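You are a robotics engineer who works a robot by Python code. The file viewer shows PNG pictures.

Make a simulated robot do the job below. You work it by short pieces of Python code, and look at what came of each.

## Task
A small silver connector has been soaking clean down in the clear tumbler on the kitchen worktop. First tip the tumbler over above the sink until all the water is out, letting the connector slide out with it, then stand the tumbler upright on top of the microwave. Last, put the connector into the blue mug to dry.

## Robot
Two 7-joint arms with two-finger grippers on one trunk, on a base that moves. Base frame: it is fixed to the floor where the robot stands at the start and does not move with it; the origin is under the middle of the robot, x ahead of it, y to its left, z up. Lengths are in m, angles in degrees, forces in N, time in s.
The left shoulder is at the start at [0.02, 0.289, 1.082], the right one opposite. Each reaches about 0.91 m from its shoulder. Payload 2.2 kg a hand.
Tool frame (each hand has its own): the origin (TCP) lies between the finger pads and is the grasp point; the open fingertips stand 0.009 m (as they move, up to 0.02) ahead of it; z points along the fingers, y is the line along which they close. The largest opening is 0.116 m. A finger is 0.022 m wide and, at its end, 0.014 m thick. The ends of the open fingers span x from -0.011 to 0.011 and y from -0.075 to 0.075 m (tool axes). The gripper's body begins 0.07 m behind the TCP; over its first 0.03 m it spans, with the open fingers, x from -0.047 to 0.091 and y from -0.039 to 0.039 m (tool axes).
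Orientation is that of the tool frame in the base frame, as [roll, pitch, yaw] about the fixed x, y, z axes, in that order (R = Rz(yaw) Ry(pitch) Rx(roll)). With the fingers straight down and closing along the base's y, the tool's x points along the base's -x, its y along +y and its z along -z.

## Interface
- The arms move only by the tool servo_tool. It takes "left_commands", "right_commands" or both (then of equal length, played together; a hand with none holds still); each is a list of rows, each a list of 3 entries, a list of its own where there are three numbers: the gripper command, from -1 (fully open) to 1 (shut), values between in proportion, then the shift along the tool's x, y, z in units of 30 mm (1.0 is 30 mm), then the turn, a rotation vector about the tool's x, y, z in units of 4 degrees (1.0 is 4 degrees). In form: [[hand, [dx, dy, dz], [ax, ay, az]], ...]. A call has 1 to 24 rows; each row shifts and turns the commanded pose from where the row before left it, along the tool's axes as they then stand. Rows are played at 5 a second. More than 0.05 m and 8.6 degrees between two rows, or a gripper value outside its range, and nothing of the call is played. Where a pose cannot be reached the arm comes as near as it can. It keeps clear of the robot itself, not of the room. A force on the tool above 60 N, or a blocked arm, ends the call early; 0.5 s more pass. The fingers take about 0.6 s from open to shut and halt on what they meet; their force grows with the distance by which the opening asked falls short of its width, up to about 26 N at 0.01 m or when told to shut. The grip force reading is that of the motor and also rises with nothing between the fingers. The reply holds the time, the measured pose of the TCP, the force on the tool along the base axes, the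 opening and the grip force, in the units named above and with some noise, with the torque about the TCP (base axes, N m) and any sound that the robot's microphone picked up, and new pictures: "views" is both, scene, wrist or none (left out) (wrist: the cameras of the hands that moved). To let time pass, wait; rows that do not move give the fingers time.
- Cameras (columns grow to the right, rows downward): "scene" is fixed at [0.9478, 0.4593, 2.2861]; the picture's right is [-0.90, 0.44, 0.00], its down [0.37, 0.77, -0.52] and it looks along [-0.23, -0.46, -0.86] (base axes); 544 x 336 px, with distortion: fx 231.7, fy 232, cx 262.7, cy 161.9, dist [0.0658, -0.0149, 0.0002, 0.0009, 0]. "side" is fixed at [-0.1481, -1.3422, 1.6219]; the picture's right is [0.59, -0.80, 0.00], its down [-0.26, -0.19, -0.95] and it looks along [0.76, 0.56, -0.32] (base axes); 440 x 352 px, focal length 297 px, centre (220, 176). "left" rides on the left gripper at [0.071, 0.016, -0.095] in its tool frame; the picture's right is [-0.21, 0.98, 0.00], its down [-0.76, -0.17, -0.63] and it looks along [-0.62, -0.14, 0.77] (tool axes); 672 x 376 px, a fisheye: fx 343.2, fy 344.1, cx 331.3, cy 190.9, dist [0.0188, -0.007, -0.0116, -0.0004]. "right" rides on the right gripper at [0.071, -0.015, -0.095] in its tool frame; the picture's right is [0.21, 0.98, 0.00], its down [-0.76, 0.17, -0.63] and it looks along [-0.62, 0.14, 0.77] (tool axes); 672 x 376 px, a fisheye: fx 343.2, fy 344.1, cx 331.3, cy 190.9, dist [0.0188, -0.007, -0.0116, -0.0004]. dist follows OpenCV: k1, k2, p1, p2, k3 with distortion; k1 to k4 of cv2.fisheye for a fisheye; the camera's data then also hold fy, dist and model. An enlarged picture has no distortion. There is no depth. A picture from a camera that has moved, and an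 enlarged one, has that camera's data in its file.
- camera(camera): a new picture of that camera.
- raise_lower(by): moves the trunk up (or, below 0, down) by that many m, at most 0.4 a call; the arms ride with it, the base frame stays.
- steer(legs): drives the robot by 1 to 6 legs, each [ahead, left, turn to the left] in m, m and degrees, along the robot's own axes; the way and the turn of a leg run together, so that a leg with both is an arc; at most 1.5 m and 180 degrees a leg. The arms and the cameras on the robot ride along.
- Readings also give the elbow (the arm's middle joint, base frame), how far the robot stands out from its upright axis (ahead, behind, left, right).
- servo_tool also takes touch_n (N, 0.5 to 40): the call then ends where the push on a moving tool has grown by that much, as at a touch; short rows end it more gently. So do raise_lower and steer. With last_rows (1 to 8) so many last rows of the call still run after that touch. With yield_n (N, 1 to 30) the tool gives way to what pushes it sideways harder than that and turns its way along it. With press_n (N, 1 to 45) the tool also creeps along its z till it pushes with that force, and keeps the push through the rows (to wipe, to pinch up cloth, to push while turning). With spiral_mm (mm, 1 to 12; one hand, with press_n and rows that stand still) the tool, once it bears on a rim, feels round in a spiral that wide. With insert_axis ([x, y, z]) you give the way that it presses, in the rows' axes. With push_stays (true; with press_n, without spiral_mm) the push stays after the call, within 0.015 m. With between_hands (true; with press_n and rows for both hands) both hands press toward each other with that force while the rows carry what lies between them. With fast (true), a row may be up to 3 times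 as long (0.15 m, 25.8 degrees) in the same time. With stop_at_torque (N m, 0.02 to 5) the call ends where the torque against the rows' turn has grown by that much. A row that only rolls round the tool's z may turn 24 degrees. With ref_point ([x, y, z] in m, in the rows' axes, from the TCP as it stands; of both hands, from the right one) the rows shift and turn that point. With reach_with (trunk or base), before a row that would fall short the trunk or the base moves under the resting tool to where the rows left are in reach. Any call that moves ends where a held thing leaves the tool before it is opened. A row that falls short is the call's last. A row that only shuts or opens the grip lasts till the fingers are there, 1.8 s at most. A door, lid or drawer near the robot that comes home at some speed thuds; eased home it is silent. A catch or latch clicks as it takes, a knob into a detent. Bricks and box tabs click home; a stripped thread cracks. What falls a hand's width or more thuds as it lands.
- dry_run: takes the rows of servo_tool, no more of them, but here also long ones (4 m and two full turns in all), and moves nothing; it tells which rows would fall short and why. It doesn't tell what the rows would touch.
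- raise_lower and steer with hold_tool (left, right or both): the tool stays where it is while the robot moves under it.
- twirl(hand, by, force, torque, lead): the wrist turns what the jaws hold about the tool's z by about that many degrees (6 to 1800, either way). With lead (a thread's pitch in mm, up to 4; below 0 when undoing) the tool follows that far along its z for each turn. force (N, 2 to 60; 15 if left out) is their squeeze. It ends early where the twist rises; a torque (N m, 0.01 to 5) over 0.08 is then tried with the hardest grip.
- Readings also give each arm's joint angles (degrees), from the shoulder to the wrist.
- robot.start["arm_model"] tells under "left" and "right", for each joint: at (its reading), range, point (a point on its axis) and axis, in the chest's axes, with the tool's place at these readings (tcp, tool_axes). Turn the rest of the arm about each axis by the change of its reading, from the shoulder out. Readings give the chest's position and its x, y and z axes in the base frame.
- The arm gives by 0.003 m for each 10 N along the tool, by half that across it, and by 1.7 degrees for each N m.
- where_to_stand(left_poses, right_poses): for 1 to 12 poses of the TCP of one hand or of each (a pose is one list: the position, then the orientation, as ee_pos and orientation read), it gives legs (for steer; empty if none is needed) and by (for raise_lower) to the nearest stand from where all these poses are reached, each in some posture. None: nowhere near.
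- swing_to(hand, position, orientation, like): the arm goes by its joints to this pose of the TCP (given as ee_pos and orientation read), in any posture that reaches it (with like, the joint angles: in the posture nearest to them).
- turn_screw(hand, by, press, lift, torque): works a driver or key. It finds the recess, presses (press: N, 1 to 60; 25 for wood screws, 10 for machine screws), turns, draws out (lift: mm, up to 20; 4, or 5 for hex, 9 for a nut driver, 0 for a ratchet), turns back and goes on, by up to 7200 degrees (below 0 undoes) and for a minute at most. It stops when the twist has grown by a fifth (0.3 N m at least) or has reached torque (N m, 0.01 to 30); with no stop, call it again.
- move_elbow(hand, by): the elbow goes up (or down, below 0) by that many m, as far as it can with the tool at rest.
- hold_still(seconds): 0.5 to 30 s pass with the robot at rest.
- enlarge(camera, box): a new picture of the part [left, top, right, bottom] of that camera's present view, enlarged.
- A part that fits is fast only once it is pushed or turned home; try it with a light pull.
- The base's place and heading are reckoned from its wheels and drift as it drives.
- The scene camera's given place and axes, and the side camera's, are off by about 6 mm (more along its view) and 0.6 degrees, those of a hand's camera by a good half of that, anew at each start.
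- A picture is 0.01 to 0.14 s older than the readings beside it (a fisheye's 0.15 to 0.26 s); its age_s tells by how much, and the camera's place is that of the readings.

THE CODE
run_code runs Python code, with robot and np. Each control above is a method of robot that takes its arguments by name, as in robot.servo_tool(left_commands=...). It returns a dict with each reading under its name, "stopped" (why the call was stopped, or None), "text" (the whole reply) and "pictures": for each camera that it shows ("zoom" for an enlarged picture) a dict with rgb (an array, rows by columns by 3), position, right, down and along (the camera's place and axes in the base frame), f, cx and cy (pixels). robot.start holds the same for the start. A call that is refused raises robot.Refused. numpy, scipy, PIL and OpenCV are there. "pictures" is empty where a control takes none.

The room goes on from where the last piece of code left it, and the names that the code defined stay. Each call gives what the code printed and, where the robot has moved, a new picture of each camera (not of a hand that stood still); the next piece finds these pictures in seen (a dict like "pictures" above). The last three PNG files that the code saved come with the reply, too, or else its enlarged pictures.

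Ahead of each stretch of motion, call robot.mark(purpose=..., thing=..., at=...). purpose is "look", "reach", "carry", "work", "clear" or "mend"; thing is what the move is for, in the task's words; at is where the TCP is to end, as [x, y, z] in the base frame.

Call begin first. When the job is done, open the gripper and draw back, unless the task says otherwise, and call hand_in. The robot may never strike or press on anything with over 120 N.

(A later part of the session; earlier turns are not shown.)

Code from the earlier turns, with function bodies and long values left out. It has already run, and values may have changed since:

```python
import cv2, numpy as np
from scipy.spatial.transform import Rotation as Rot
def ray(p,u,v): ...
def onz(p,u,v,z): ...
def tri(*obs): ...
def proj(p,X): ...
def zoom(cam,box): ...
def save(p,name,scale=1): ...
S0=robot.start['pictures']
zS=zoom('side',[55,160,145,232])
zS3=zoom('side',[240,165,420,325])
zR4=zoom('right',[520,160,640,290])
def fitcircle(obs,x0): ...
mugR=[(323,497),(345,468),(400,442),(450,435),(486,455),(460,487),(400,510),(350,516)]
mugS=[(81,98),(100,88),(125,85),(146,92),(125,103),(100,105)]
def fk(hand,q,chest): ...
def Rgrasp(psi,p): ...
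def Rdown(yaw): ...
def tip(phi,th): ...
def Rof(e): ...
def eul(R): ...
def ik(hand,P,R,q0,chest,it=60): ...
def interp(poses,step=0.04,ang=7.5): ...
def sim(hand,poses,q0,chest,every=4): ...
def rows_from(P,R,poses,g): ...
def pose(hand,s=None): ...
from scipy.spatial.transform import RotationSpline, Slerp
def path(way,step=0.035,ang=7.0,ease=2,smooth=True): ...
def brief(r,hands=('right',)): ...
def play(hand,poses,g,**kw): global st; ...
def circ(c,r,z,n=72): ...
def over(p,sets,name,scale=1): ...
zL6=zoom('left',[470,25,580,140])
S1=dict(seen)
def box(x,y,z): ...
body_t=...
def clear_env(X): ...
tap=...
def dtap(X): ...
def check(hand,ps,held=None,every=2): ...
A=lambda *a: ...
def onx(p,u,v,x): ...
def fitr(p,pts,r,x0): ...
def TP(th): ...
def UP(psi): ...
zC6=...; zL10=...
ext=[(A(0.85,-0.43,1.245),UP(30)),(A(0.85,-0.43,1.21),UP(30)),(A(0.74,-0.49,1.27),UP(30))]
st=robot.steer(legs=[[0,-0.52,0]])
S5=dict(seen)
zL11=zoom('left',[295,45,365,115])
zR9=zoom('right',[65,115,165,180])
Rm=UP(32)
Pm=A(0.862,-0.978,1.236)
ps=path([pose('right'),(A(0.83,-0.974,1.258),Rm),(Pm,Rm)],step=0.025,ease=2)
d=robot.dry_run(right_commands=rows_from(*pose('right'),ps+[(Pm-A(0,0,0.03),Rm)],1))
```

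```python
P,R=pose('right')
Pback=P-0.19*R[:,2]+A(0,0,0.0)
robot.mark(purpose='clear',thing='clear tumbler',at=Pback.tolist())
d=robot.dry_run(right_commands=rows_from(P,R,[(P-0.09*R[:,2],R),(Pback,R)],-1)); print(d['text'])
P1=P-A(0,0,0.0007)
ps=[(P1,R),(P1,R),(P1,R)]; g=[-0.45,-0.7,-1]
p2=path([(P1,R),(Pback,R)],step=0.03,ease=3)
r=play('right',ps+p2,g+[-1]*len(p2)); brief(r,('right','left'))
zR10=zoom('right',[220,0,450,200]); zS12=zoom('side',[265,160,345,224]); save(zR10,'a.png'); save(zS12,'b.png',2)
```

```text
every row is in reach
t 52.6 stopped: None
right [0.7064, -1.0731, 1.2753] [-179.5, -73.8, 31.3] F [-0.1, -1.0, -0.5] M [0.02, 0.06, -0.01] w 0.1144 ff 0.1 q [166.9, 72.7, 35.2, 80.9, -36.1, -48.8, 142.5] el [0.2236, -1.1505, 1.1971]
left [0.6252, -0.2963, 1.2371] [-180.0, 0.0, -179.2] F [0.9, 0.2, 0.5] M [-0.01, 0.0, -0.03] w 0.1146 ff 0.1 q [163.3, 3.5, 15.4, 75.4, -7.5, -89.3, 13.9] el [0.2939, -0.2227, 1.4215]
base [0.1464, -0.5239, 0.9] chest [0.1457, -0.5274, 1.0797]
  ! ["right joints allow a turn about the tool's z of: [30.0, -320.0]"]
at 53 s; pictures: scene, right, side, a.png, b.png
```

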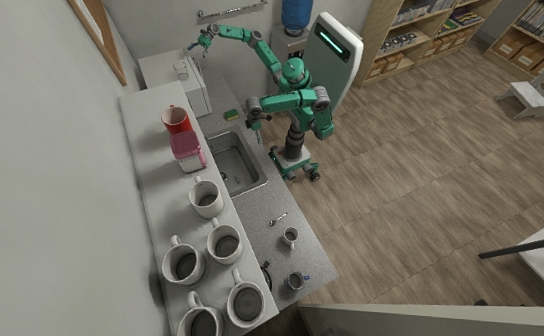

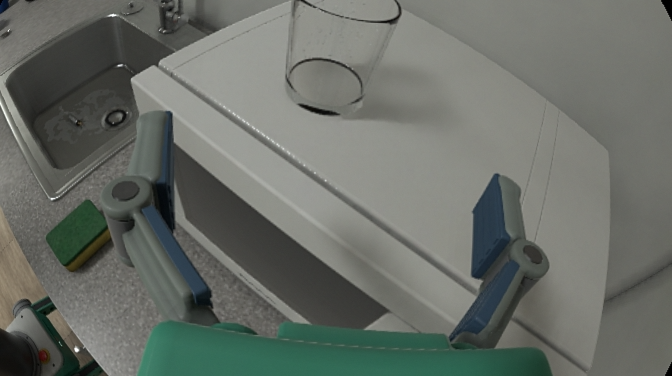

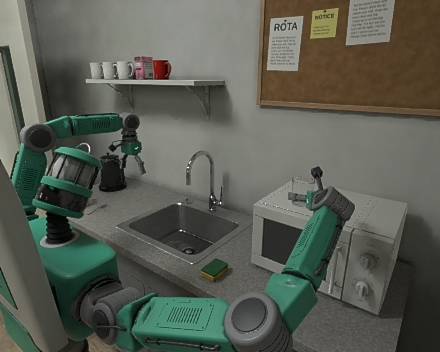

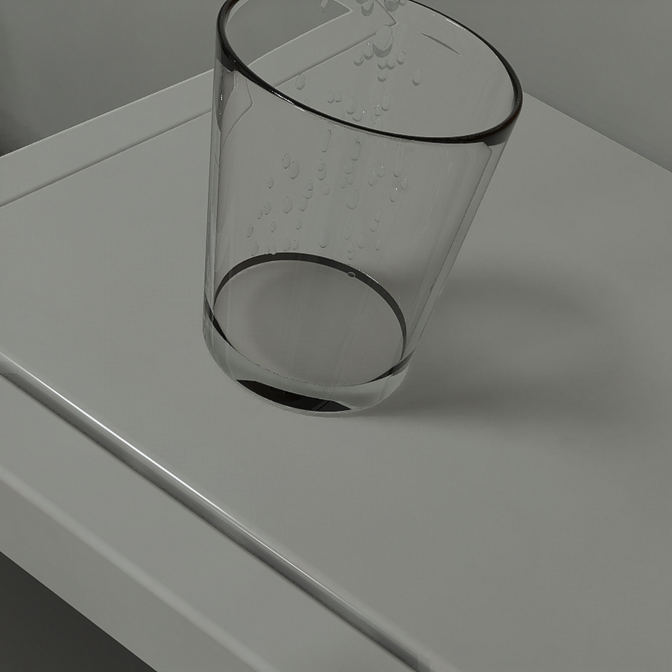

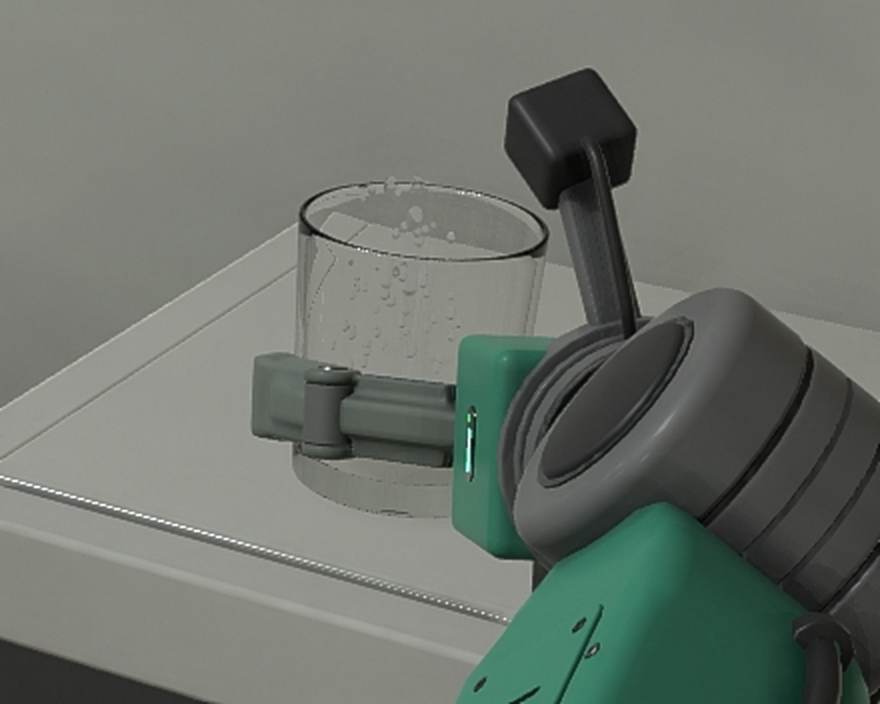

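```python
print('green',tri((zL11,212,366),(zR9,270,382)),'red',tri((zL11,227,408),(zR9,288,367)),'white',tri((zL11,216,391),(zR9,267,366)))
print('drain',tri((S5['left'],303,126),(zR9,503,341)))
zL13=zoom('left',[295,45,365,115])
for z in (0.735,0.74):
    pts=[onz(zL11,*p,z) for p in [(288,318),(312,395),(455,262),(478,340),(216,391)]]
    print(z,np.round(pts,4).tolist(),'dia',np.linalg.norm(pts[0]-pts[1]),np.linalg.norm(pts[2]-pts[3]),'len',np.linalg.norm((pts[0]+pts[1]-pts[2]-pts[3])/2))
```

```text
green (array([ 0.7724, -0.3625,  0.7451]), [0.0032, 0.0032]) red (array([ 0.7825, -0.3612,  0.7469]), [0.0031, 0.0031]) white (array([ 0.7752, -0.3619,  0.7539]), [0.0031, 0.0031])
drain (array([ 0.8601, -0.4041,  0.7402]), [0.0044, 0.0044])
0.735 [[0.765, -0.3436, 0.735], [0.7848, -0.3419, 0.735], [0.7599, -0.3019, 0.735], [0.7795, -0.2997, 0.735], [0.7791, -0.3647, 0.735]] dia 0.019821394596189413 0.01968338824147822 len 0.04223999658172054
0.74 [[0.7633, -0.3431, 0.74], [0.7828, -0.3414, 0.74], [0.7582, -0.3018, 0.74], [0.7776, -0.2996, 0.74], [0.7772, -0.3641, 0.74]] dia 0.019655857644492406 0.019519003839929154 len 0.04188723228756887
at 53 s; pictures: 087_zoom.png
```

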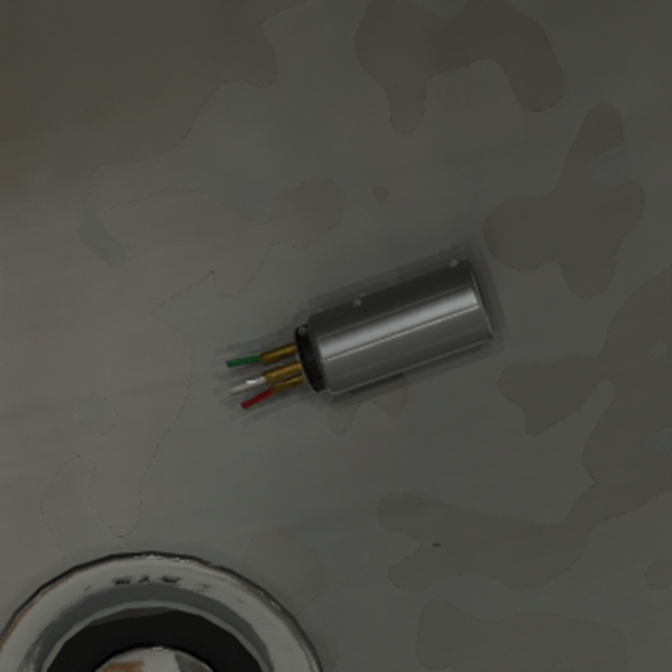

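```python
zf=0.737
top=(onz(zL11,288,318,zf+0.01)+onz(zL11,312,395,zf+0.01))/2; far=(onz(zL11,455,262,zf+0.01)+onz(zL11,478,340,zf+0.01))/2
ax=(far-top)/np.linalg.norm(far-top); az=np.degrees(np.arctan2(ax[1],ax[0])); print(top,far,az)
Rc=Rgrasp(az,55)
gp=top+0.016*ax
Pc=gp-0.0185*Rc[:,2]-0.003*Rc[:,0]; print('TCP',Pc,'low corner',(Pc+0.02*Rc[:,2]-0.011*Rc[:,0])[2])
Pcpre=Pc-0.075*Rc[:,2]
P0,R0=pose('left')
Rmid=Slerp([0,1],Rot.from_matrix([R0,Rc]))(0.6).as_matrix()
wayL=[(P0,R0),(A(0.725,-0.35,1.02),Rmid),(Pcpre,Rc)]
psL=path(wayL,step=0.035,ang=7,ease=2); print(len(psL))
tap0=tap.copy(); tap=tap0+A(0,-0.012,0)
check('left',psL+path([(Pcpre,Rc),(Pc,Rc)],0.02),None,2)
d=robot.dry_run(left_commands=rows_from(P0,R0,psL+[(Pc,Rc),(Pc-A(0,0,0.008),Rc)],0.1)); print(d['text'])
```

```text
[ 0.7705 -0.3416  0.747 ] [ 0.7654 -0.3005  0.747 ] 97.03807598864938
TCP [ 0.7701 -0.3387  0.7604] low corner 0.7377412018246519
16
0 [ 0.63  -0.299  1.229] [162   3  15  75  -8 -89  12] held 9.000 body 0.298 arm 0.457 tap 0.212 0.261 
2 [ 0.654 -0.311  1.186] [155   2  17  73 -12 -89   5] held 9.000 body 0.251 arm 0.421 tap 0.174 0.202 
4 [ 0.681 -0.325  1.133] [147  -1  19  69 -16 -89  -4] held 9.000 body 0.194 arm 0.367 tap 0.136 0.135 
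6 [ 0.705 -0.338  1.076] [138  -4  20  65 -21 -88 -14] held 9.000 body 0.136 arm 0.311 tap 0.086 0.080 
8 [ 0.726 -0.351  1.017] [130  -8  21  60 -27 -88 -23] held 9.000 body 0.080 arm 0.254 tap 0.056 0.045 
10 [ 0.745 -0.362  0.955] [121 -11  20  55 -32 -87 -31] held 9.000 body 0.033 arm 0.195 tap 0.057 0.037 
12 [ 0.761 -0.372  0.89 ] [111 -15  19  47 -37 -86 -39] held 9.000 body 0.034 arm 0.133 tap 0.079 0.049 
14 [ 0.773 -0.38   0.833] [102 -18  17  38 -42 -86 -47] held 9.000 body 0.046 arm 0.077 tap 0.123 0.090 
16 [ 0.775 -0.378  0.817] [ 99 -18  17  36 -43 -86 -48] held 9.000 body 0.048 arm 0.062 tap 0.139 0.102 
18 [ 0.773 -0.36   0.791] [ 98 -17  15  39 -44 -82 -47] held 9.000 body 0.035 arm 0.045 tap 0.162 0.114 
20 [ 0.771 -0.342  0.766] [ 97 -15  14  41 -44 -79 -46] held 9.000 body 0.009 arm 0.027 tap 0.187 0.129 
21 [ 0.77  -0.339  0.76 ] [ 97 -15  14  42 -45 -78 -46] held 9.000 body 0.004 arm 0.023 tap 0.192 0.132 
every row is in reach
at 53 s; pictures: scene, side
```

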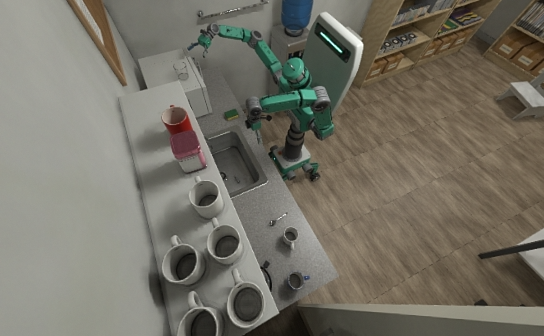

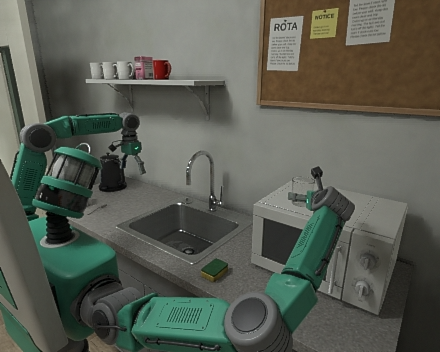

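```python
wayL=[(P0,R0),(A(0.712,-0.35,1.0),Rmid),(Pcpre,Rc)]
psL=path(wayL,step=0.03,ang=6,ease=3); print(len(psL))
check('left',psL,None,3)
g=np.clip(np.linspace(-1,1.2,len(psL)),-1,0.1)
robot.mark(purpose='reach',thing='silver connector',at=Pc.tolist())
r=play('left',psL,g); brief(r,('left',))
zL14=zoom('left',[240,0,420,180]); save(zL14,'a.png',1.2)
```

```text
19
0 [ 0.627 -0.298  1.231] [162   4  15  76  -8 -89  13] held 9.000 body 0.300 arm 0.459 tap 0.215 0.266 
3 [ 0.648 -0.312  1.175] [156   2  17  76 -12 -87   5] held 9.000 body 0.240 arm 0.409 tap 0.179 0.201 
6 [ 0.676 -0.329  1.099] [146  -2  20  73 -18 -85  -6] held 9.000 body 0.160 arm 0.332 tap 0.127 0.121 
9 [ 0.704 -0.346  1.022] [135  -6  21  68 -25 -84 -17] held 9.000 body 0.081 arm 0.255 tap 0.078 0.067 
12 [ 0.732 -0.361  0.943] [123 -11  21  60 -32 -84 -28] held 9.000 body 0.016 arm 0.182 tap 0.070 0.048 
15 [ 0.761 -0.375  0.863] [109 -16  19  46 -39 -85 -40] held 9.000 body 0.034 arm 0.107 tap 0.100 0.068 
18 [ 0.775 -0.381  0.822] [ 99 -18  17  36 -44 -87 -48] held 9.000 body 0.049 arm 0.066 tap 0.135 0.100 
t 57.6 stopped: None
left [0.7717, -0.3805, 0.8245] [-179.8, -34.8, 97.1] F [-0.3, 0.7, -0.9] M [-0.01, -0.03, 0.01] w 0.0504 ff 0.0 q [102.1, -19.4, 14.8, 39.0, -40.1, -84.7, -48.1] el [0.5025, -0.359, 1.1186]
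base [0.1464, -0.5239, 0.9] chest [0.1489, -0.5287, 1.0795]
  ! ["left joints allow a turn about the tool's z of: [130.0, -100.0]"]
at 58 s; pictures: scene, left, side, a.png
```

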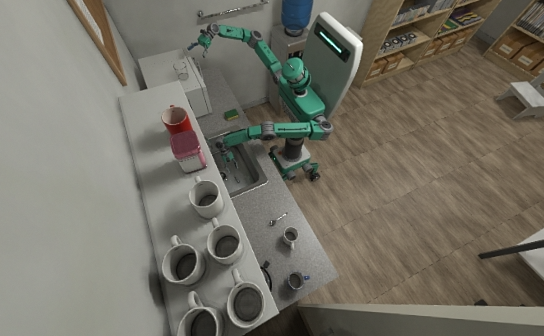

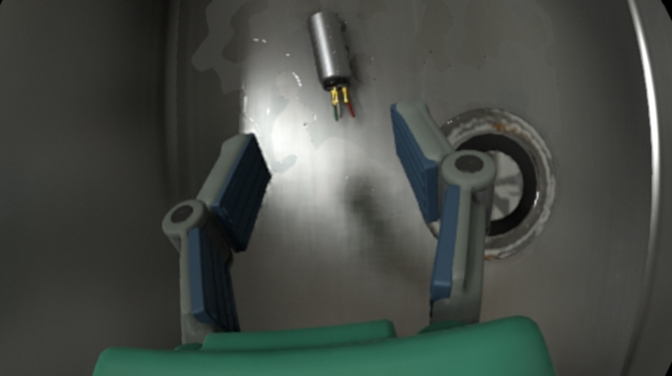

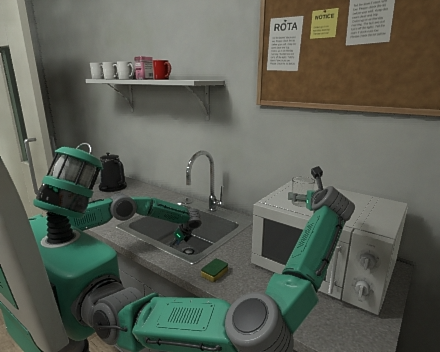

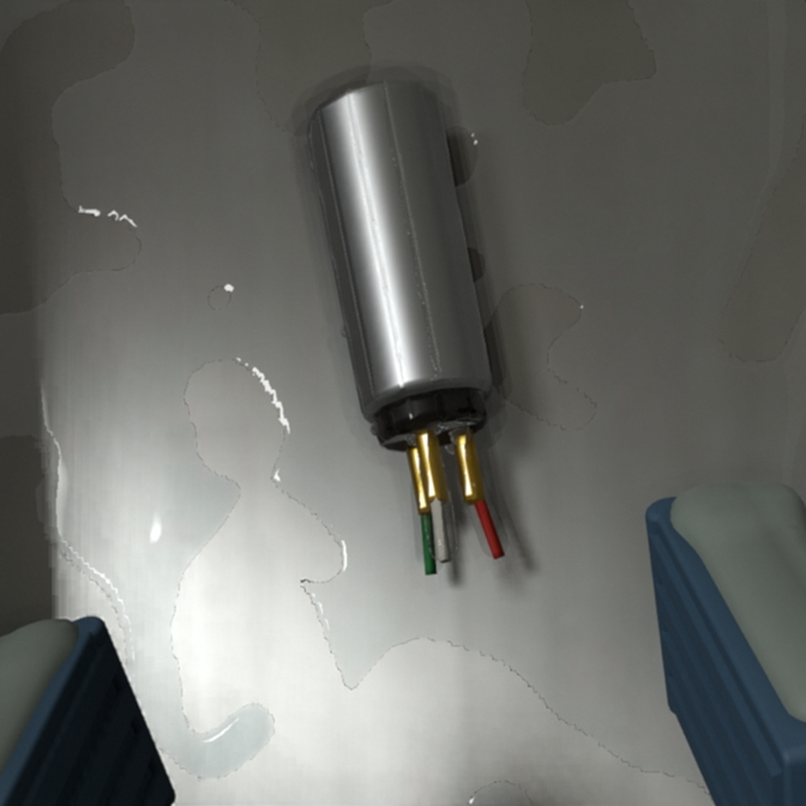

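```python
k=1.2
print('green',tri((zL11,212,366),(zL14,431/k,573/k)),'red',tri((zL11,227,408),(zL14,499/k,556/k)),'white',tri((zL11,216,391),(zL14,444/k,560/k)))
print('green R',tri((zR9,270,382),(zL14,431/k,573/k)),'red R',tri((zR9,288,367),(zL14,499/k,556/k)))
P,R=pose('left')
for z in (0.740,0.745,0.75):
    c=[onz(zL14,u/k,v/k,z) for u,v in [(363,415),(492,392),(309,130),(441,100)]]
    t=(c[0]+c[1])/2; f=(c[2]+c[3])/2
    print(z,t,f,'dia',np.linalg.norm(c[0]-c[1]),np.linalg.norm(c[2]-c[3]),'len',np.linalg.norm(f-t),'az',np.degrees(np.arctan2(*(f-t)[[1,0]])),'tool',R.T@(t-P),R.T@(f-P))
camTL=dict(zL14); camTL.update(position=R.T@(zL14['position']-P),right=R.T@zL14['right'],down=R.T@zL14['down'],along=R.T@zL14['along'])
print('tips in tool',onx(camTL,100/k,620/k,0.010),onx(camTL,650/k,505/k,0.010), camTL['position'])
```

```text
green (array([ 0.7662, -0.3565,  0.7598]), [0.0051, 0.0051]) red (array([ 0.7754, -0.3552,  0.7636]), [0.005, 0.005]) white (array([ 0.7688, -0.3559,  0.7688]), [0.005, 0.005])
green R (array([ 0.7717, -0.3511,  0.7378]), [0.0057, 0.0057]) red R (array([ 0.782 , -0.3492,  0.7386]), [0.0056, 0.0056])
0.74 [ 0.7672 -0.325   0.74  ] [ 0.7616 -0.2836  0.74  ] dia 0.019292846577134003 0.01962813158257144 len 0.041776974795420974 az 97.61593623562467 tool [-0.0025  0.0027  0.1011] [0.0318 0.0024 0.125 ]
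0.745 [ 0.7677 -0.3262  0.745 ] [ 0.7623 -0.2858  0.745 ] dia 0.01881364025380725 0.019140597266064447 len 0.04073929534198279 az 97.61593623562476 tool [-0.0007  0.003   0.0963] [0.0327 0.0028 0.1195]
0.75 [ 0.7682 -0.3274  0.75  ] [ 0.7629 -0.2881  0.75  ] dia 0.018334433930480603 0.018653062949557455 len 0.039701615888544685 az 97.615936235625 tool [0.0011 0.0034 0.0915] [0.0337 0.0031 0.1141]
tips in tool [ 0.01   -0.0297  0.0282] [0.01   0.0268 0.0292] [ 0.0705  0.016  -0.0933]
at 58 s; pictures: none, as the robot has not moved
```

```python
camL=dict(S0['left']); camL.update(position=A(0.071,0.016,-0.095),right=A(-0.2141,0.9768,0),down=A(-0.7574,-0.1664,-0.6314),along=A(-0.617,-0.1346,0.7755))
print('left open knuckles',[onx(camL,*p,0.014) for p in [(121,249),(552,180)]],'tips',[onx(camL,*p,0.010) for p in [(163,168),(500,102)]])
print('left now knuckles',[onx(camL,*p,0.014) for p in [(182,214),(468,163)]],'tips',[onx(camL,*p,0.010) for p in [(254,134),(391,105)]],'low',[onx(camL,*p,-0.010) for p in [(271,178),(395,150),(245,250),(427,222)]])
for z in (0.74,0.745,0.75):
    print(z,'zL13',(onz(zL13,305,316,z)+onz(zL13,328,393,z))/2,'zL11',(onz(zL11,288,318,z)+onz(zL11,312,395,z))/2)
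print(tri((zL13,228,363),(zL14,431/k,573/k)),tri((zL13,243,406),(zL14,499/k,556/k)))
print('camera now',zL14['position'],'earlier',zL11['position'],zL13['position'])
zL15=zoom('left',[410,90,580,270]); save(zL15,'a.png')
zC7=zoom('scene',[215,140,265,190]); save(zC7,'b.png',1.8)
```

```text
left open knuckles [array([ 0.014 , -0.0636, -0.0343]), array([ 0.014 ,  0.0616, -0.0342])] tips [array([ 0.01  , -0.0714,  0.0167]), array([0.01  , 0.0687, 0.018 ])]
left now knuckles [array([ 0.014 , -0.0437, -0.0222]), array([ 0.014 ,  0.0418, -0.0214])] tips [array([ 0.01  , -0.0301,  0.0276]), array([0.01  , 0.027 , 0.0292])] low [array([-0.01  , -0.0284,  0.0227]), array([-0.01  ,  0.026 ,  0.0269]), array([-0.01  , -0.0326, -0.0177]), array([-0.01  ,  0.0301, -0.0175])]
0.74 zL13 [ 0.7736 -0.3361  0.74  ] zL11 [ 0.773  -0.3422  0.74  ]
0.745 zL13 [ 0.7717 -0.3357  0.745 ] zL11 [ 0.7712 -0.3418  0.745 ]
0.75 zL13 [ 0.7699 -0.3352  0.75  ] zL11 [ 0.7693 -0.3413  0.75  ]
(array([ 0.7669, -0.3535,  0.7548]), [0.0024, 0.0024]) (array([ 0.7765, -0.3521,  0.7582]), [0.0023, 0.0023])
camera now [ 0.7873 -0.3738  0.9413] earlier [ 0.553  -0.2857  1.3337] [ 0.5533 -0.2837  1.3329]
at 58 s; pictures: a.png, b.png
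```

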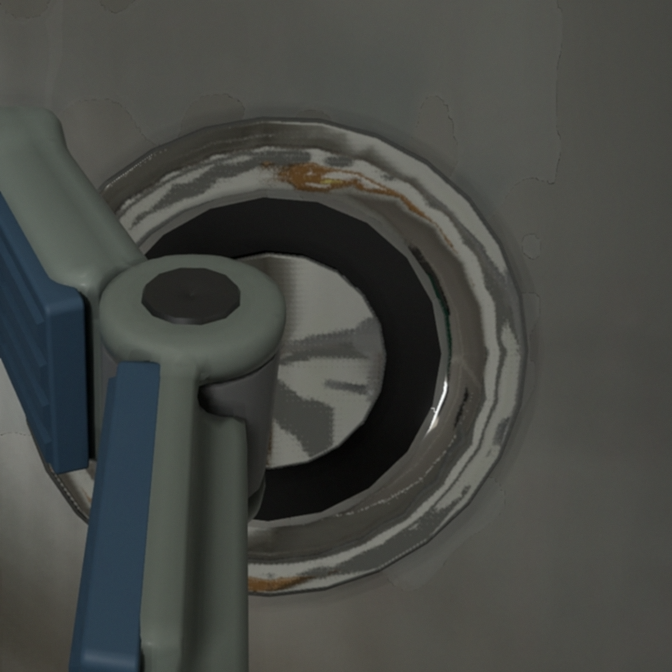

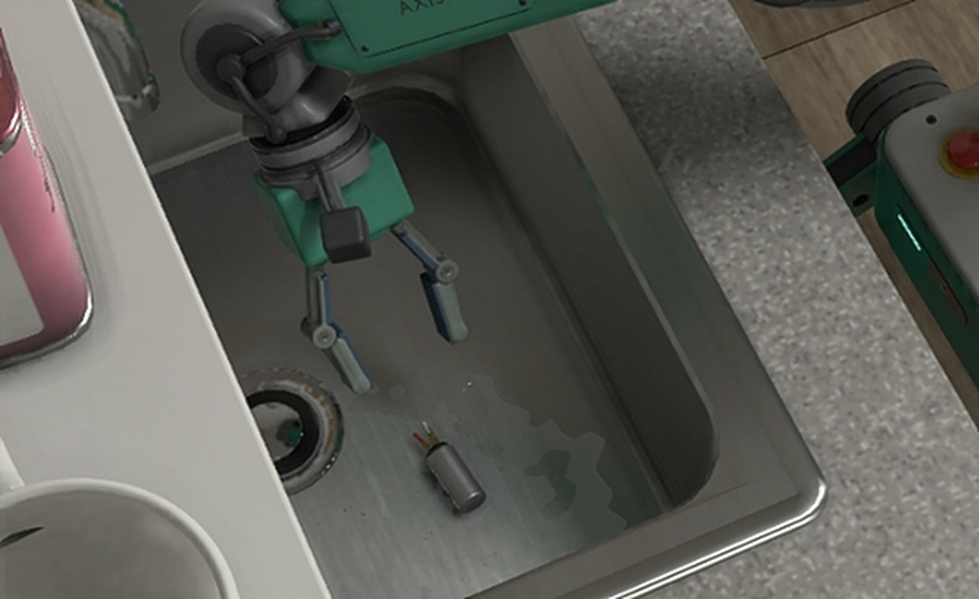

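```python
DL=A(-0.0055,0,0.0025)
def fixL(p):
    p=dict(p); M=np.stack([p['right'],p['down'],p['along']],1); C=np.stack([camL['right'],camL['down'],camL['along']],1)
    p['position']=np.array(p['position'])+M@C.T@DL; return p
z14=fixL(zL14)
c=[onz(z14,u/k,v/k,0.740) for u,v in [(363,415),(492,392),(309,130),(441,100)]]
top=(c[0]+c[1])/2; far=(c[2]+c[3])/2; ax=(far-top)/np.linalg.norm(far-top); print(top,far)
Rc=Rgrasp(97.5,55)
Pc=top+0.001*ax; Pc[2]=0.730+0.0227
Pab=Pc+A(0,0,0.012)
robot.mark(purpose='reach',thing='silver connector',at=Pc.tolist())
ps=path([pose('left'),(Pab,Rc)],step=0.018,ease=2)
d=robot.dry_run(left_commands=rows_from(*pose('left'),ps+[(Pc-A(0,0,0.01),Rc)],0.1)); print(d['text'])
if 'every row is in reach' in d['text']:
    r=play('left',ps,0.2); brief(r,('left',))
    if not r['stopped']:
        P,R=pose('left'); mid=robot.camera(camera='left')['pictures']['left']; save(mid,'a.png',1.5)
        ps=[(P-A(0,0,0.0025*i),R) for i in range(1,10)]; ps+=[(ps[-1][0]+A(0,0,0.0015),R)]
        r=play('left',ps,0.2,touch_n=3.0,last_rows=1); brief(r,('left',))
        zL16=zoom('left',[230,30,430,230]); save(zL16,'b.png',1.2)
```

```text
[ 0.7681 -0.3293  0.74  ] [ 0.7627 -0.289   0.74  ]
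every row is in reach
t 59.2 stopped: None
left [0.7696, -0.3279, 0.764] [-179.9, -35.3, 97.2] F [-0.1, 0.1, 1.1] M [0.01, 0.0, 0.02] w 0.0449 ff 0.0 q [99.4, -14.7, 14.2, 45.2, -44.5, -76.9, -45.6] el [0.5101, -0.3305, 1.1069]
base [0.1464, -0.5239, 0.9] chest [0.148, -0.5282, 1.0767]
  ! ["left joints allow a turn about the tool's z of: [130.0, -220.0]"]
t 61.0 stopped: None
left [0.7691, -0.327, 0.7651] [-179.9, -35.3, 97.2] F [0.1, 0.5, 0.3] M [0.01, -0.03, 0.0] w 0.0449 ff 0.1 q [99.5, -14.6, 14.1, 45.5, -44.5, -76.8, -45.6] el [0.5113, -0.3315, 1.1054]
base [0.1464, -0.5239, 0.9] chest [0.1478, -0.5283, 1.0767]
  ! ["left joints allow a turn about the tool's z of: [130.0, -220.0]", 'a touch in row 2; it went on from row 10']
at 61 s; pictures: scene, left, side, a.png, b.png
```

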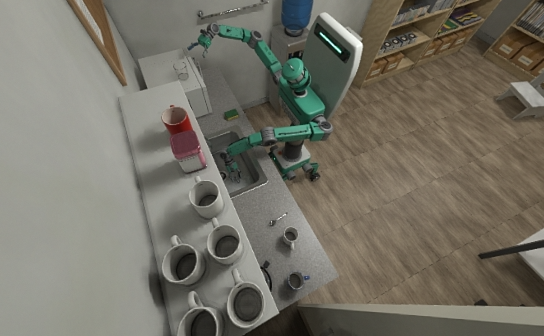

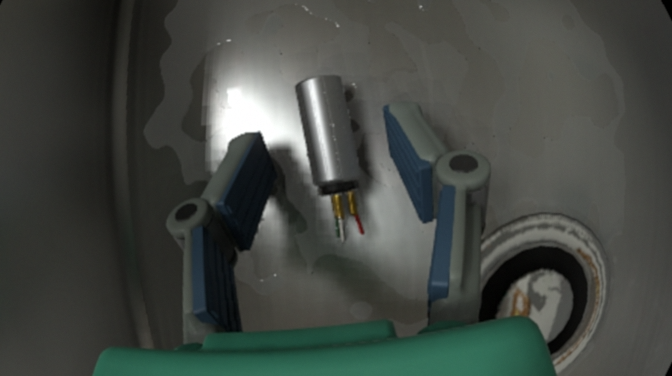

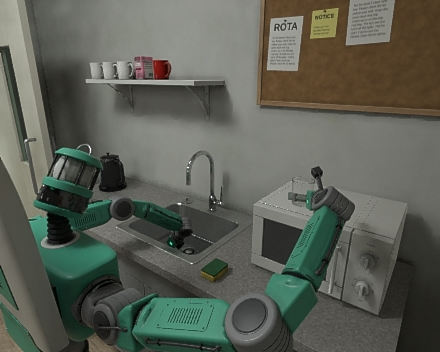

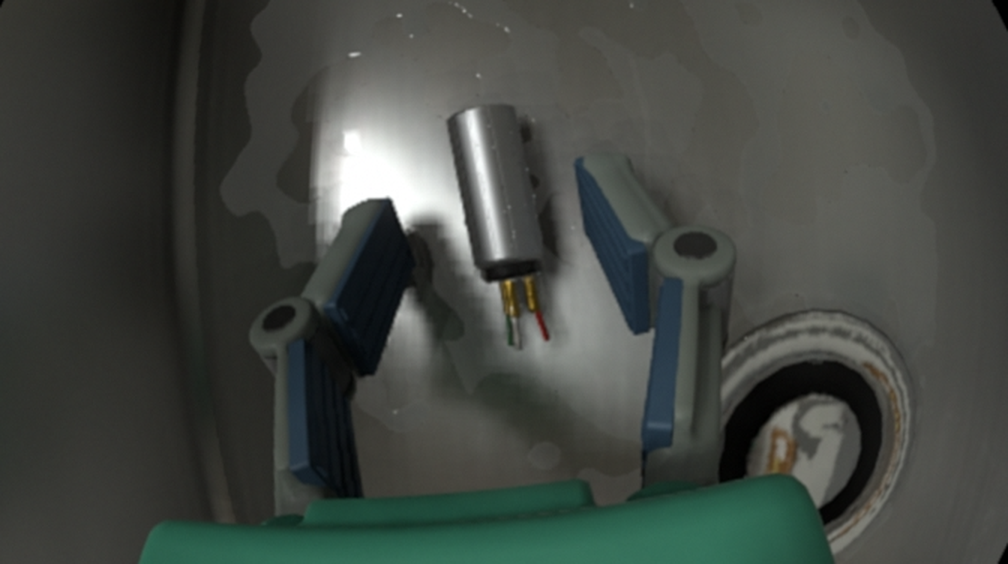

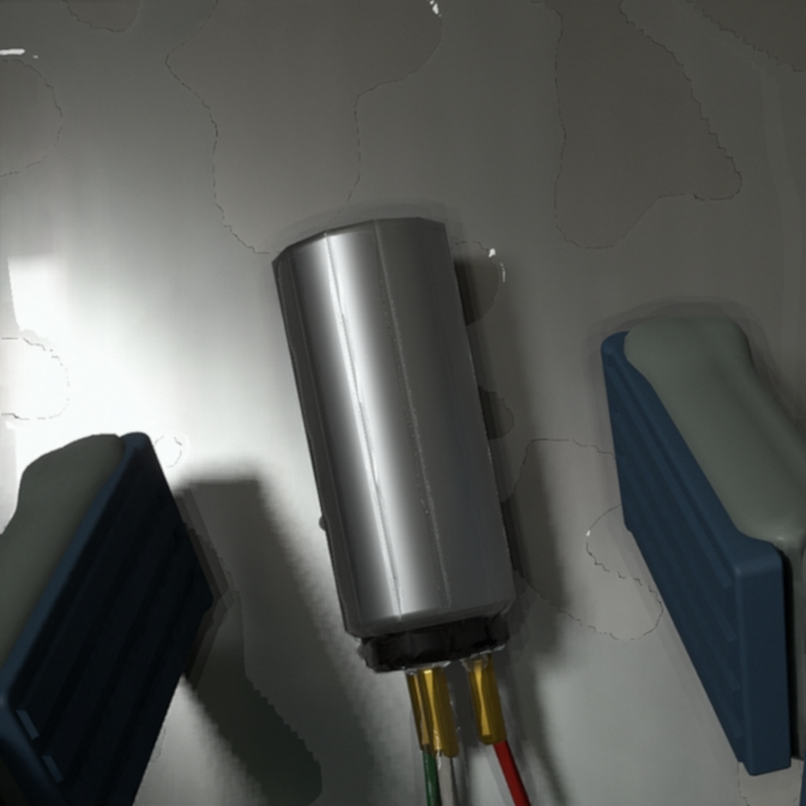

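```python
z16=fixL(zL16); P,R=pose('left')
for z in (0.74,0.745,0.75,0.755):
    c=[onz(z16,u/k,v/k,z) for u,v in [(345,630),(515,600),(273,265),(446,226)]]
    t=(c[0]+c[1])/2; f=(c[2]+c[3])/2
    print(z,t,f,'dia %.4f %.4f len %.4f'%(np.linalg.norm(c[0]-c[1]),np.linalg.norm(c[2]-c[3]),np.linalg.norm(f-t)),'az %.1f'%np.degrees(np.arctan2(*(f-t)[[1,0]])),'tool',R.T@(t-P),R.T@(f-P))
print('far corner',tri((z14,441/k,100/k),(z16,446/k,226/k)),'pin',tri((z14,474/k,500/k),(z16,492/k,740/k)))
print('low corner z',(P+0.02*R[:,2]-0.011*R[:,0]))
```

```text
0.74 [ 0.7685 -0.3314  0.74  ] [ 0.7628 -0.2909  0.74  ] dia 0.0192 0.0194 len 0.0409 az 98.0 tool [-0.018  -0.0011  0.018 ] [ 0.0154 -0.0016  0.0417]
0.745 [ 0.7691 -0.3312  0.745 ] [ 0.7636 -0.2921  0.745 ] dia 0.0185 0.0187 len 0.0394 az 98.0 tool [-0.015  -0.0005  0.014 ] [ 0.0172 -0.001   0.0368]
0.75 [ 0.7696 -0.331   0.75  ] [ 0.7644 -0.2934  0.75  ] dia 0.0178 0.0180 len 0.0379 az 98.0 tool [-0.012   0.0001  0.01  ] [ 0.019  -0.0004  0.0319]
0.755 [ 0.7702 -0.3308  0.755 ] [ 0.7651 -0.2947  0.755 ] dia 0.0171 0.0173 len 0.0364 az 98.0 tool [-0.009   0.0006  0.006 ] [0.0207 0.0002 0.0271]
far corner (array([ 0.773 , -0.2917,  0.7482]), [0.0002, 0.0002]) pin (array([ 0.7749, -0.3445,  0.7467]), [0.0003, 0.0003])
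low corner z [ 0.7687 -0.3244  0.7424]
at 61 s; pictures: none, as the robot has not moved
```

```python
P,R=pose('left')
robot.mark(purpose='reach',thing='silver connector',at=P.tolist())
r=play('left',[(P-A(0,0,0.0005),R)]*3,[0.45,0.65,1]); brief(r,('left',))
grip_pic=robot.camera(camera='left')['pictures']['left']; save(grip_pic,'a.png',1.5)
if 0.012<r['left_width']<0.024 and not r['stopped']:
    P,R=pose('left')
    robot.mark(purpose='carry',thing='silver connector: into the blue mug',at=[0.75,0.447,0.995])
    r=play('left',[(P+A(0,0,dz),R) for dz in (0.004,0.011,0.017,0.02)],1); brief(r,('left',))
    zL17=zoom('left',[230,30,430,230]); save(zL17,'b.png',1.2)
```

```text
t 62.6 stopped: None
left [0.7692, -0.3292, 0.7644] [180.0, -35.3, 97.4] F [-0.3, 0.3, 0.2] M [-0.01, 0.01, 0.01] w 0.0174 ff 25.7 q [99.4, -14.8, 14.0, 45.4, -44.5, -76.7, -45.4] el [0.5098, -0.3283, 1.1066]
base [0.1464, -0.5239, 0.9] chest [0.1478, -0.5283, 1.0767]
  ! ["left joints allow a turn about the tool's z of: [130.0, -220.0]"]
t 64.0 stopped: None
left [0.7697, -0.3281, 0.7854] [180.0, -35.3, 97.4] F [0.7, 0.5, -1.0] M [0.04, 0.01, 0.01] w 0.0174 ff 25.3 q [102.3, -14.5, 14.5, 47.4, -43.8, -77.3, -45.8] el [0.5065, -0.3303, 1.1255]
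base [0.1464, -0.5239, 0.9] chest [0.1479, -0.5282, 1.0767]
  ! ["left joints allow a turn about the tool's z of: [130.0, -140.0]"]
at 64 s; pictures: scene, left, side, a.png, b.png
```

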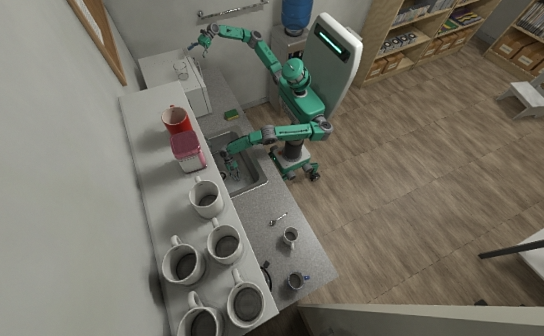

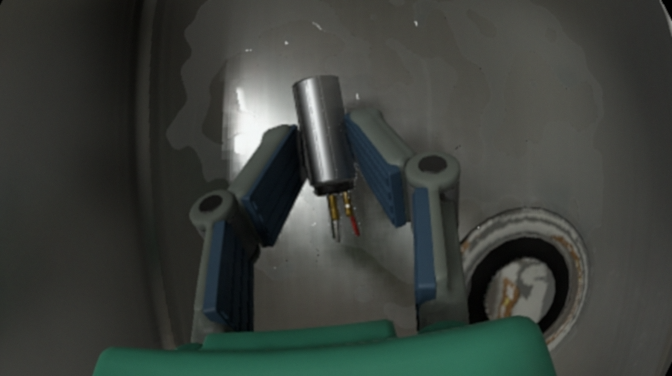

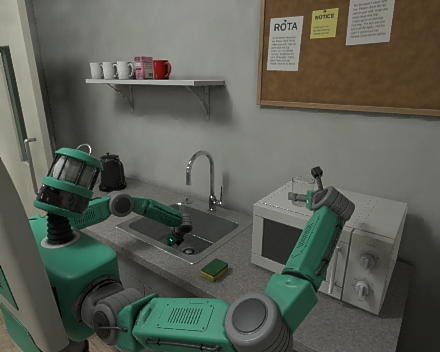

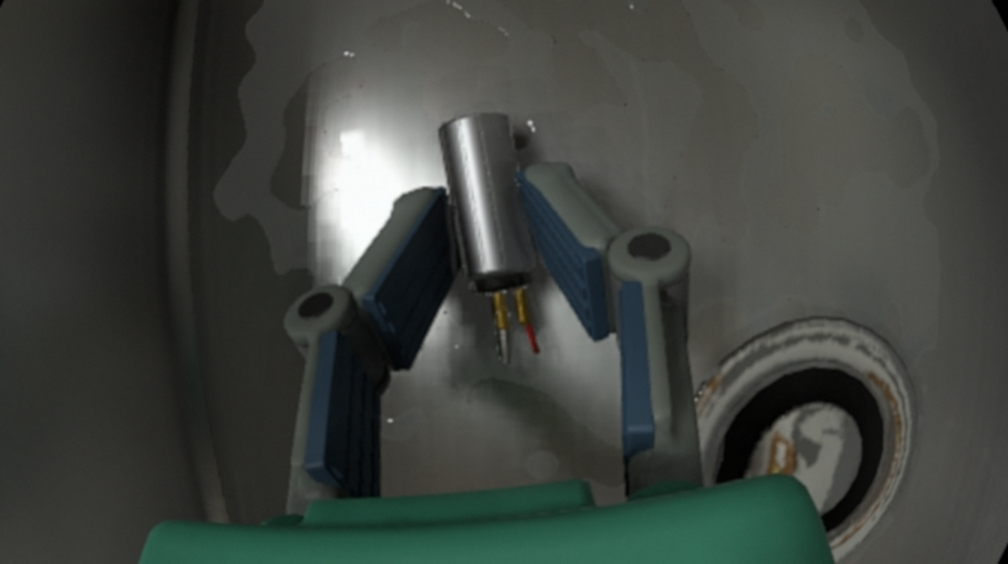

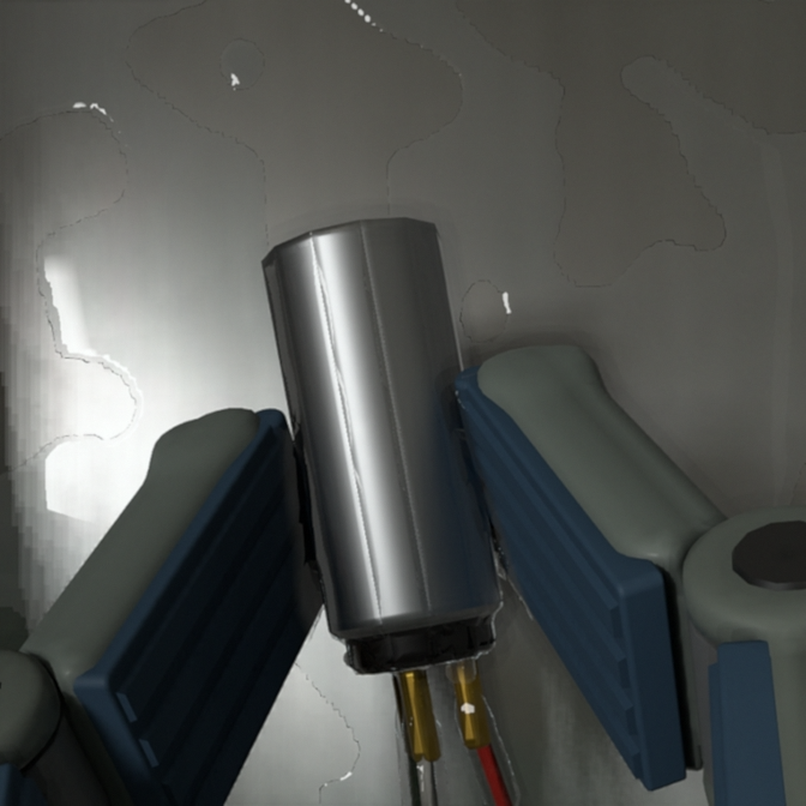

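```python
print('kettle base',fitcircle([(zS,[(214,130),(225,148),(270,156),(320,150),(350,128)]),(S0['left'],[(411,245),(425,226),(455,215),(485,219)]),(S1['left'],[(406,190),(420,165),(460,148),(495,152)])],[0.88,0.33,0.92,0.085]))
print('door handle foot',tri((S0['left'],622,82),(S0['side'],44,192)))
print('door bottom',onz(S0['scene'],300,307,0.0),'door edge',tri((S0['left'],551,58),(S1['left'],553,5)))
mugL6=[(205,462),(270,388),(340,355),(400,344),(450,360),(482,415),(465,490),(400,565),(335,600)]
print('blue',fitcircle([(zR4,mugR),(zL6,mugL6)],[0.75,0.45,1.0,0.04]),fitcircle([(zR4,mugR),(fixL(zL6),mugL6),(zS,mugS)],[0.75,0.45,1.0,0.04]))
cl=dict(camL); cl['position']=camL['position']+DL
print('knuckles',[onx(cl,*p,0.014) for p in [(210,203),(432,164)]],'outer',[onx(cl,*p,0.012) for p in [(190,215),(459,172)]])
print('distal outer',[onx(cl,*p,0.008) for p in [(262,134),(228,188),(380,113),(414,153)]])
zS13=zoom('side',[0,120,130,224]); save(zS13,'a.png',2)
```

```text
kettle base (array([0.9463, 0.3701, 0.9042, 0.0931]), np.float64(0.008320132291350923))
door handle foot (array([0.6406, 0.703 , 0.8857]), [0.0002, 0.0002])
door bottom [0.6789 0.6058 0.    ] door edge (array([0.7162, 0.7457, 0.5692]), [0.0002, 0.0002])
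blue (array([0.7485, 0.4428, 1.0028, 0.0396]), np.float64(0.002020189482943399)) (array([0.7545, 0.4483, 0.9969, 0.0397]), np.float64(0.007177385206470474))
knuckles [array([ 0.014 , -0.0295, -0.024 ]), array([ 0.014 ,  0.0304, -0.0239])] outer [array([ 0.012 , -0.0369, -0.0253]), array([ 0.012 ,  0.0368, -0.0264])]
distal outer [array([ 0.008 , -0.0238,  0.0215]), array([ 0.008 , -0.0301, -0.01  ]), array([0.008 , 0.0216, 0.0196]), array([ 0.008 ,  0.0283, -0.0092])]
at 64 s; pictures: a.png
```

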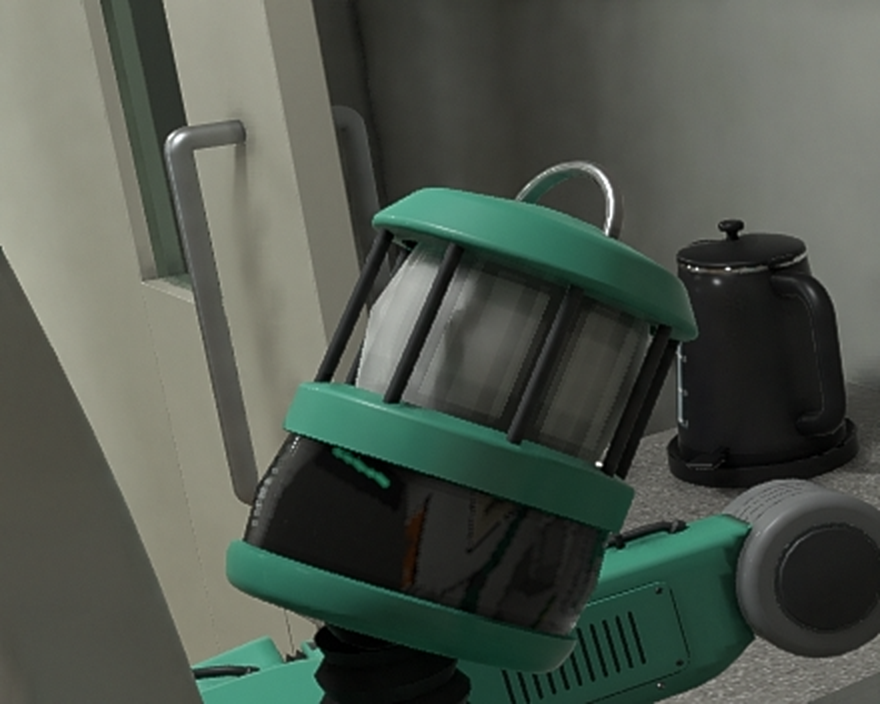

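```python
def Rmug(beta,yaw=0):
    return Rot.from_euler('z',yaw,degrees=True).as_matrix()@Rot.from_euler('y',-beta,degrees=True).as_matrix()@Rdown(180)
Rb=Rmug(18); print(Rb, 'connector dir',Rb@A(0.82,0,0.574))
P0,R0=pose('left'); sl=Slerp([0,1],Rot.from_matrix([R0,Rb]))
wayC=[(P0,R0),(A(0.75,-0.325,0.88),sl(0.1).as_matrix()),(A(0.727,-0.28,0.995),sl(0.4).as_matrix()),(A(0.72,-0.13,1.07),sl(0.78).as_matrix()),(A(0.725,0.01,1.085),Rb)]
psC=path(wayC,step=0.03,ang=6,ease=3); print(len(psC))
con_t=np.array([[0.025,0,0.024],[0.013,0,0.04],[-0.034,0,-0.005]])
body_full=body_t.copy(); body_t=np.vstack([body_full[:20],box((-0.011,0.011),(-0.038,0.038),(0.018,-0.03)),body_full[-4:]])
check('left',psC,con_t,2)
d=robot.dry_run(left_commands=rows_from(P0,R0,wayC[1:]+[(A(0.745,0.025,0.98),Rb)],1)); print(d['text'])
```

```text
[[-0.9511  0.      0.309 ]
 [ 0.      1.      0.    ]
 [-0.309   0.     -0.9511]] connector dir [-0.6025  0.     -0.7993]
22
0 [ 0.768 -0.328  0.793] [103 -14  14  49 -43 -77 -45] held 0.033 body 0.037 arm 0.051 tap 0.163 0.105 
2 [ 0.76  -0.327  0.831] [110 -12  16  56 -41 -76 -42] held 0.069 body 0.064 arm 0.083 tap 0.132 0.076 
4 [ 0.749 -0.324  0.886] [119 -10  17  63 -38 -76 -38] held 0.085 body 0.053 arm 0.129 tap 0.103 0.047 
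6 [ 0.737 -0.311  0.939] [127  -6  18  69 -34 -74 -31] held 0.071 body 0.043 arm 0.177 tap 0.069 0.050 
8 [ 0.729 -0.288  0.984] [135  -1  17  75 -31 -72 -25] held 0.074 body 0.063 arm 0.221 tap 0.090 0.073 
10 [ 0.725 -0.256  1.017] [140   4  15  78 -28 -69 -20] held 0.091 body 0.090 arm 0.255 tap 0.134 0.108 
12 [ 0.722 -0.207  1.045] [145   9  12  81 -27 -66 -16] held 0.099 body 0.116 arm 0.282 tap 0.173 0.164 
14 [ 0.72  -0.15   1.065] [149  15   8  83 -26 -62 -13] held 0.113 body 0.130 arm 0.298 tap 0.224 0.230 
16 [ 0.72  -0.095  1.076] [152  21   4  82 -25 -59 -11] held 0.122 body 0.141 arm 0.307 tap 0.278 0.292 
18 [ 0.722 -0.037  1.083] [153  26   1  79 -24 -58 -10] held 0.129 body 0.149 arm 0.312 tap 0.337 0.353 
20 [0.725 0.002 1.085] [153  30  -1  76 -24 -57 -10] held 0.131 body 0.152 arm 0.311 tap 0.377 0.393 
21 [0.725 0.01  1.085] [153  30  -1  75 -24 -57 -10] held 0.131 body 0.152 arm 0.310 tap 0.386 0.401 
every row is in reach
at 64 s; pictures: scene, side
```

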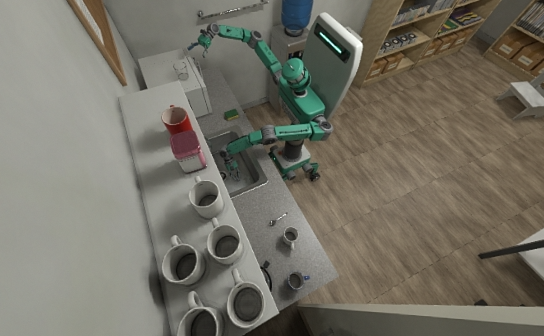

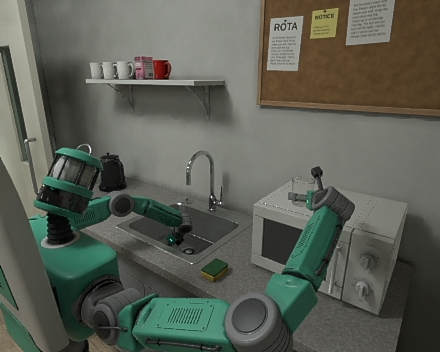

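```python
robot.mark(purpose='carry',thing='silver connector: into the blue mug',at=[0.75,0.445,0.995])
r=play('left',psC,1); brief(r,('left','right'))
if not r['stopped'] and r['left_width']>0.012:
    st=robot.steer(legs=[[0.0,0.42,0]]); brief(st,('left','right'))
    zL18=zoom('left',[220,0,460,220]); save(zL18,'a.png',1.3)
    zS14=zoom('side',[55,140,125,196]); save(zS14,'b.png',2)
    zC8=zoom('scene',[275,255,325,300]); save(zC8,'c.png',1.6)
```

```text
t 69.4 stopped: None
left [0.7229, 0.0099, 1.0833] [179.6, 17.9, 179.7] F [0.5, -0.5, 0.4] M [-0.01, 0.02, -0.02] w 0.0174 ff 25.6 q [152.8, 29.5, -1.0, 76.2, -23.5, -56.5, -10.1] el [0.3311, -0.0548, 1.3444]
right [0.7066, -1.0732, 1.2752] [-179.5, -74.0, 31.3] F [0.8, -0.3, -0.1] M [-0.01, -0.04, -0.03] w 0.1144 ff 0.0 q [166.8, 72.7, 35.4, 80.4, -35.8, -49.1, 142.2] el [0.2249, -1.1533, 1.192]
base [0.1464, -0.5239, 0.9] chest [0.1477, -0.5241, 1.0784]
  ! ["left joints allow a turn about the tool's z of: [180.0, -230.0]"]
t 72.6 stopped: None
left [0.7155, 0.4429, 1.0809] [-180.0, 18.2, -179.9] F [0.3, 0.1, -0.3] M [-0.01, 0.04, 0.03] w 0.0174 ff 25.6 q [152.7, 29.8, -0.9, 76.1, -23.3, -56.4, -10.2] el [0.3198, 0.3798, 1.3445]
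right [0.7009, -0.6412, 1.2747] [-179.6, -73.8, 31.5] F [0.3, -0.7, 0.2] M [0.02, -0.02, -0.05] w 0.1144 ff 0.0 q [166.8, 72.7, 35.4, 80.4, -35.8, -49.1, 142.2] el [0.2183, -0.7249, 1.1947]
base [0.1396, -0.0963, 0.9] chest [0.139, -0.095, 1.0775]
at 73 s; pictures: scene, right, left, side, a.png, b.png, c.png
```

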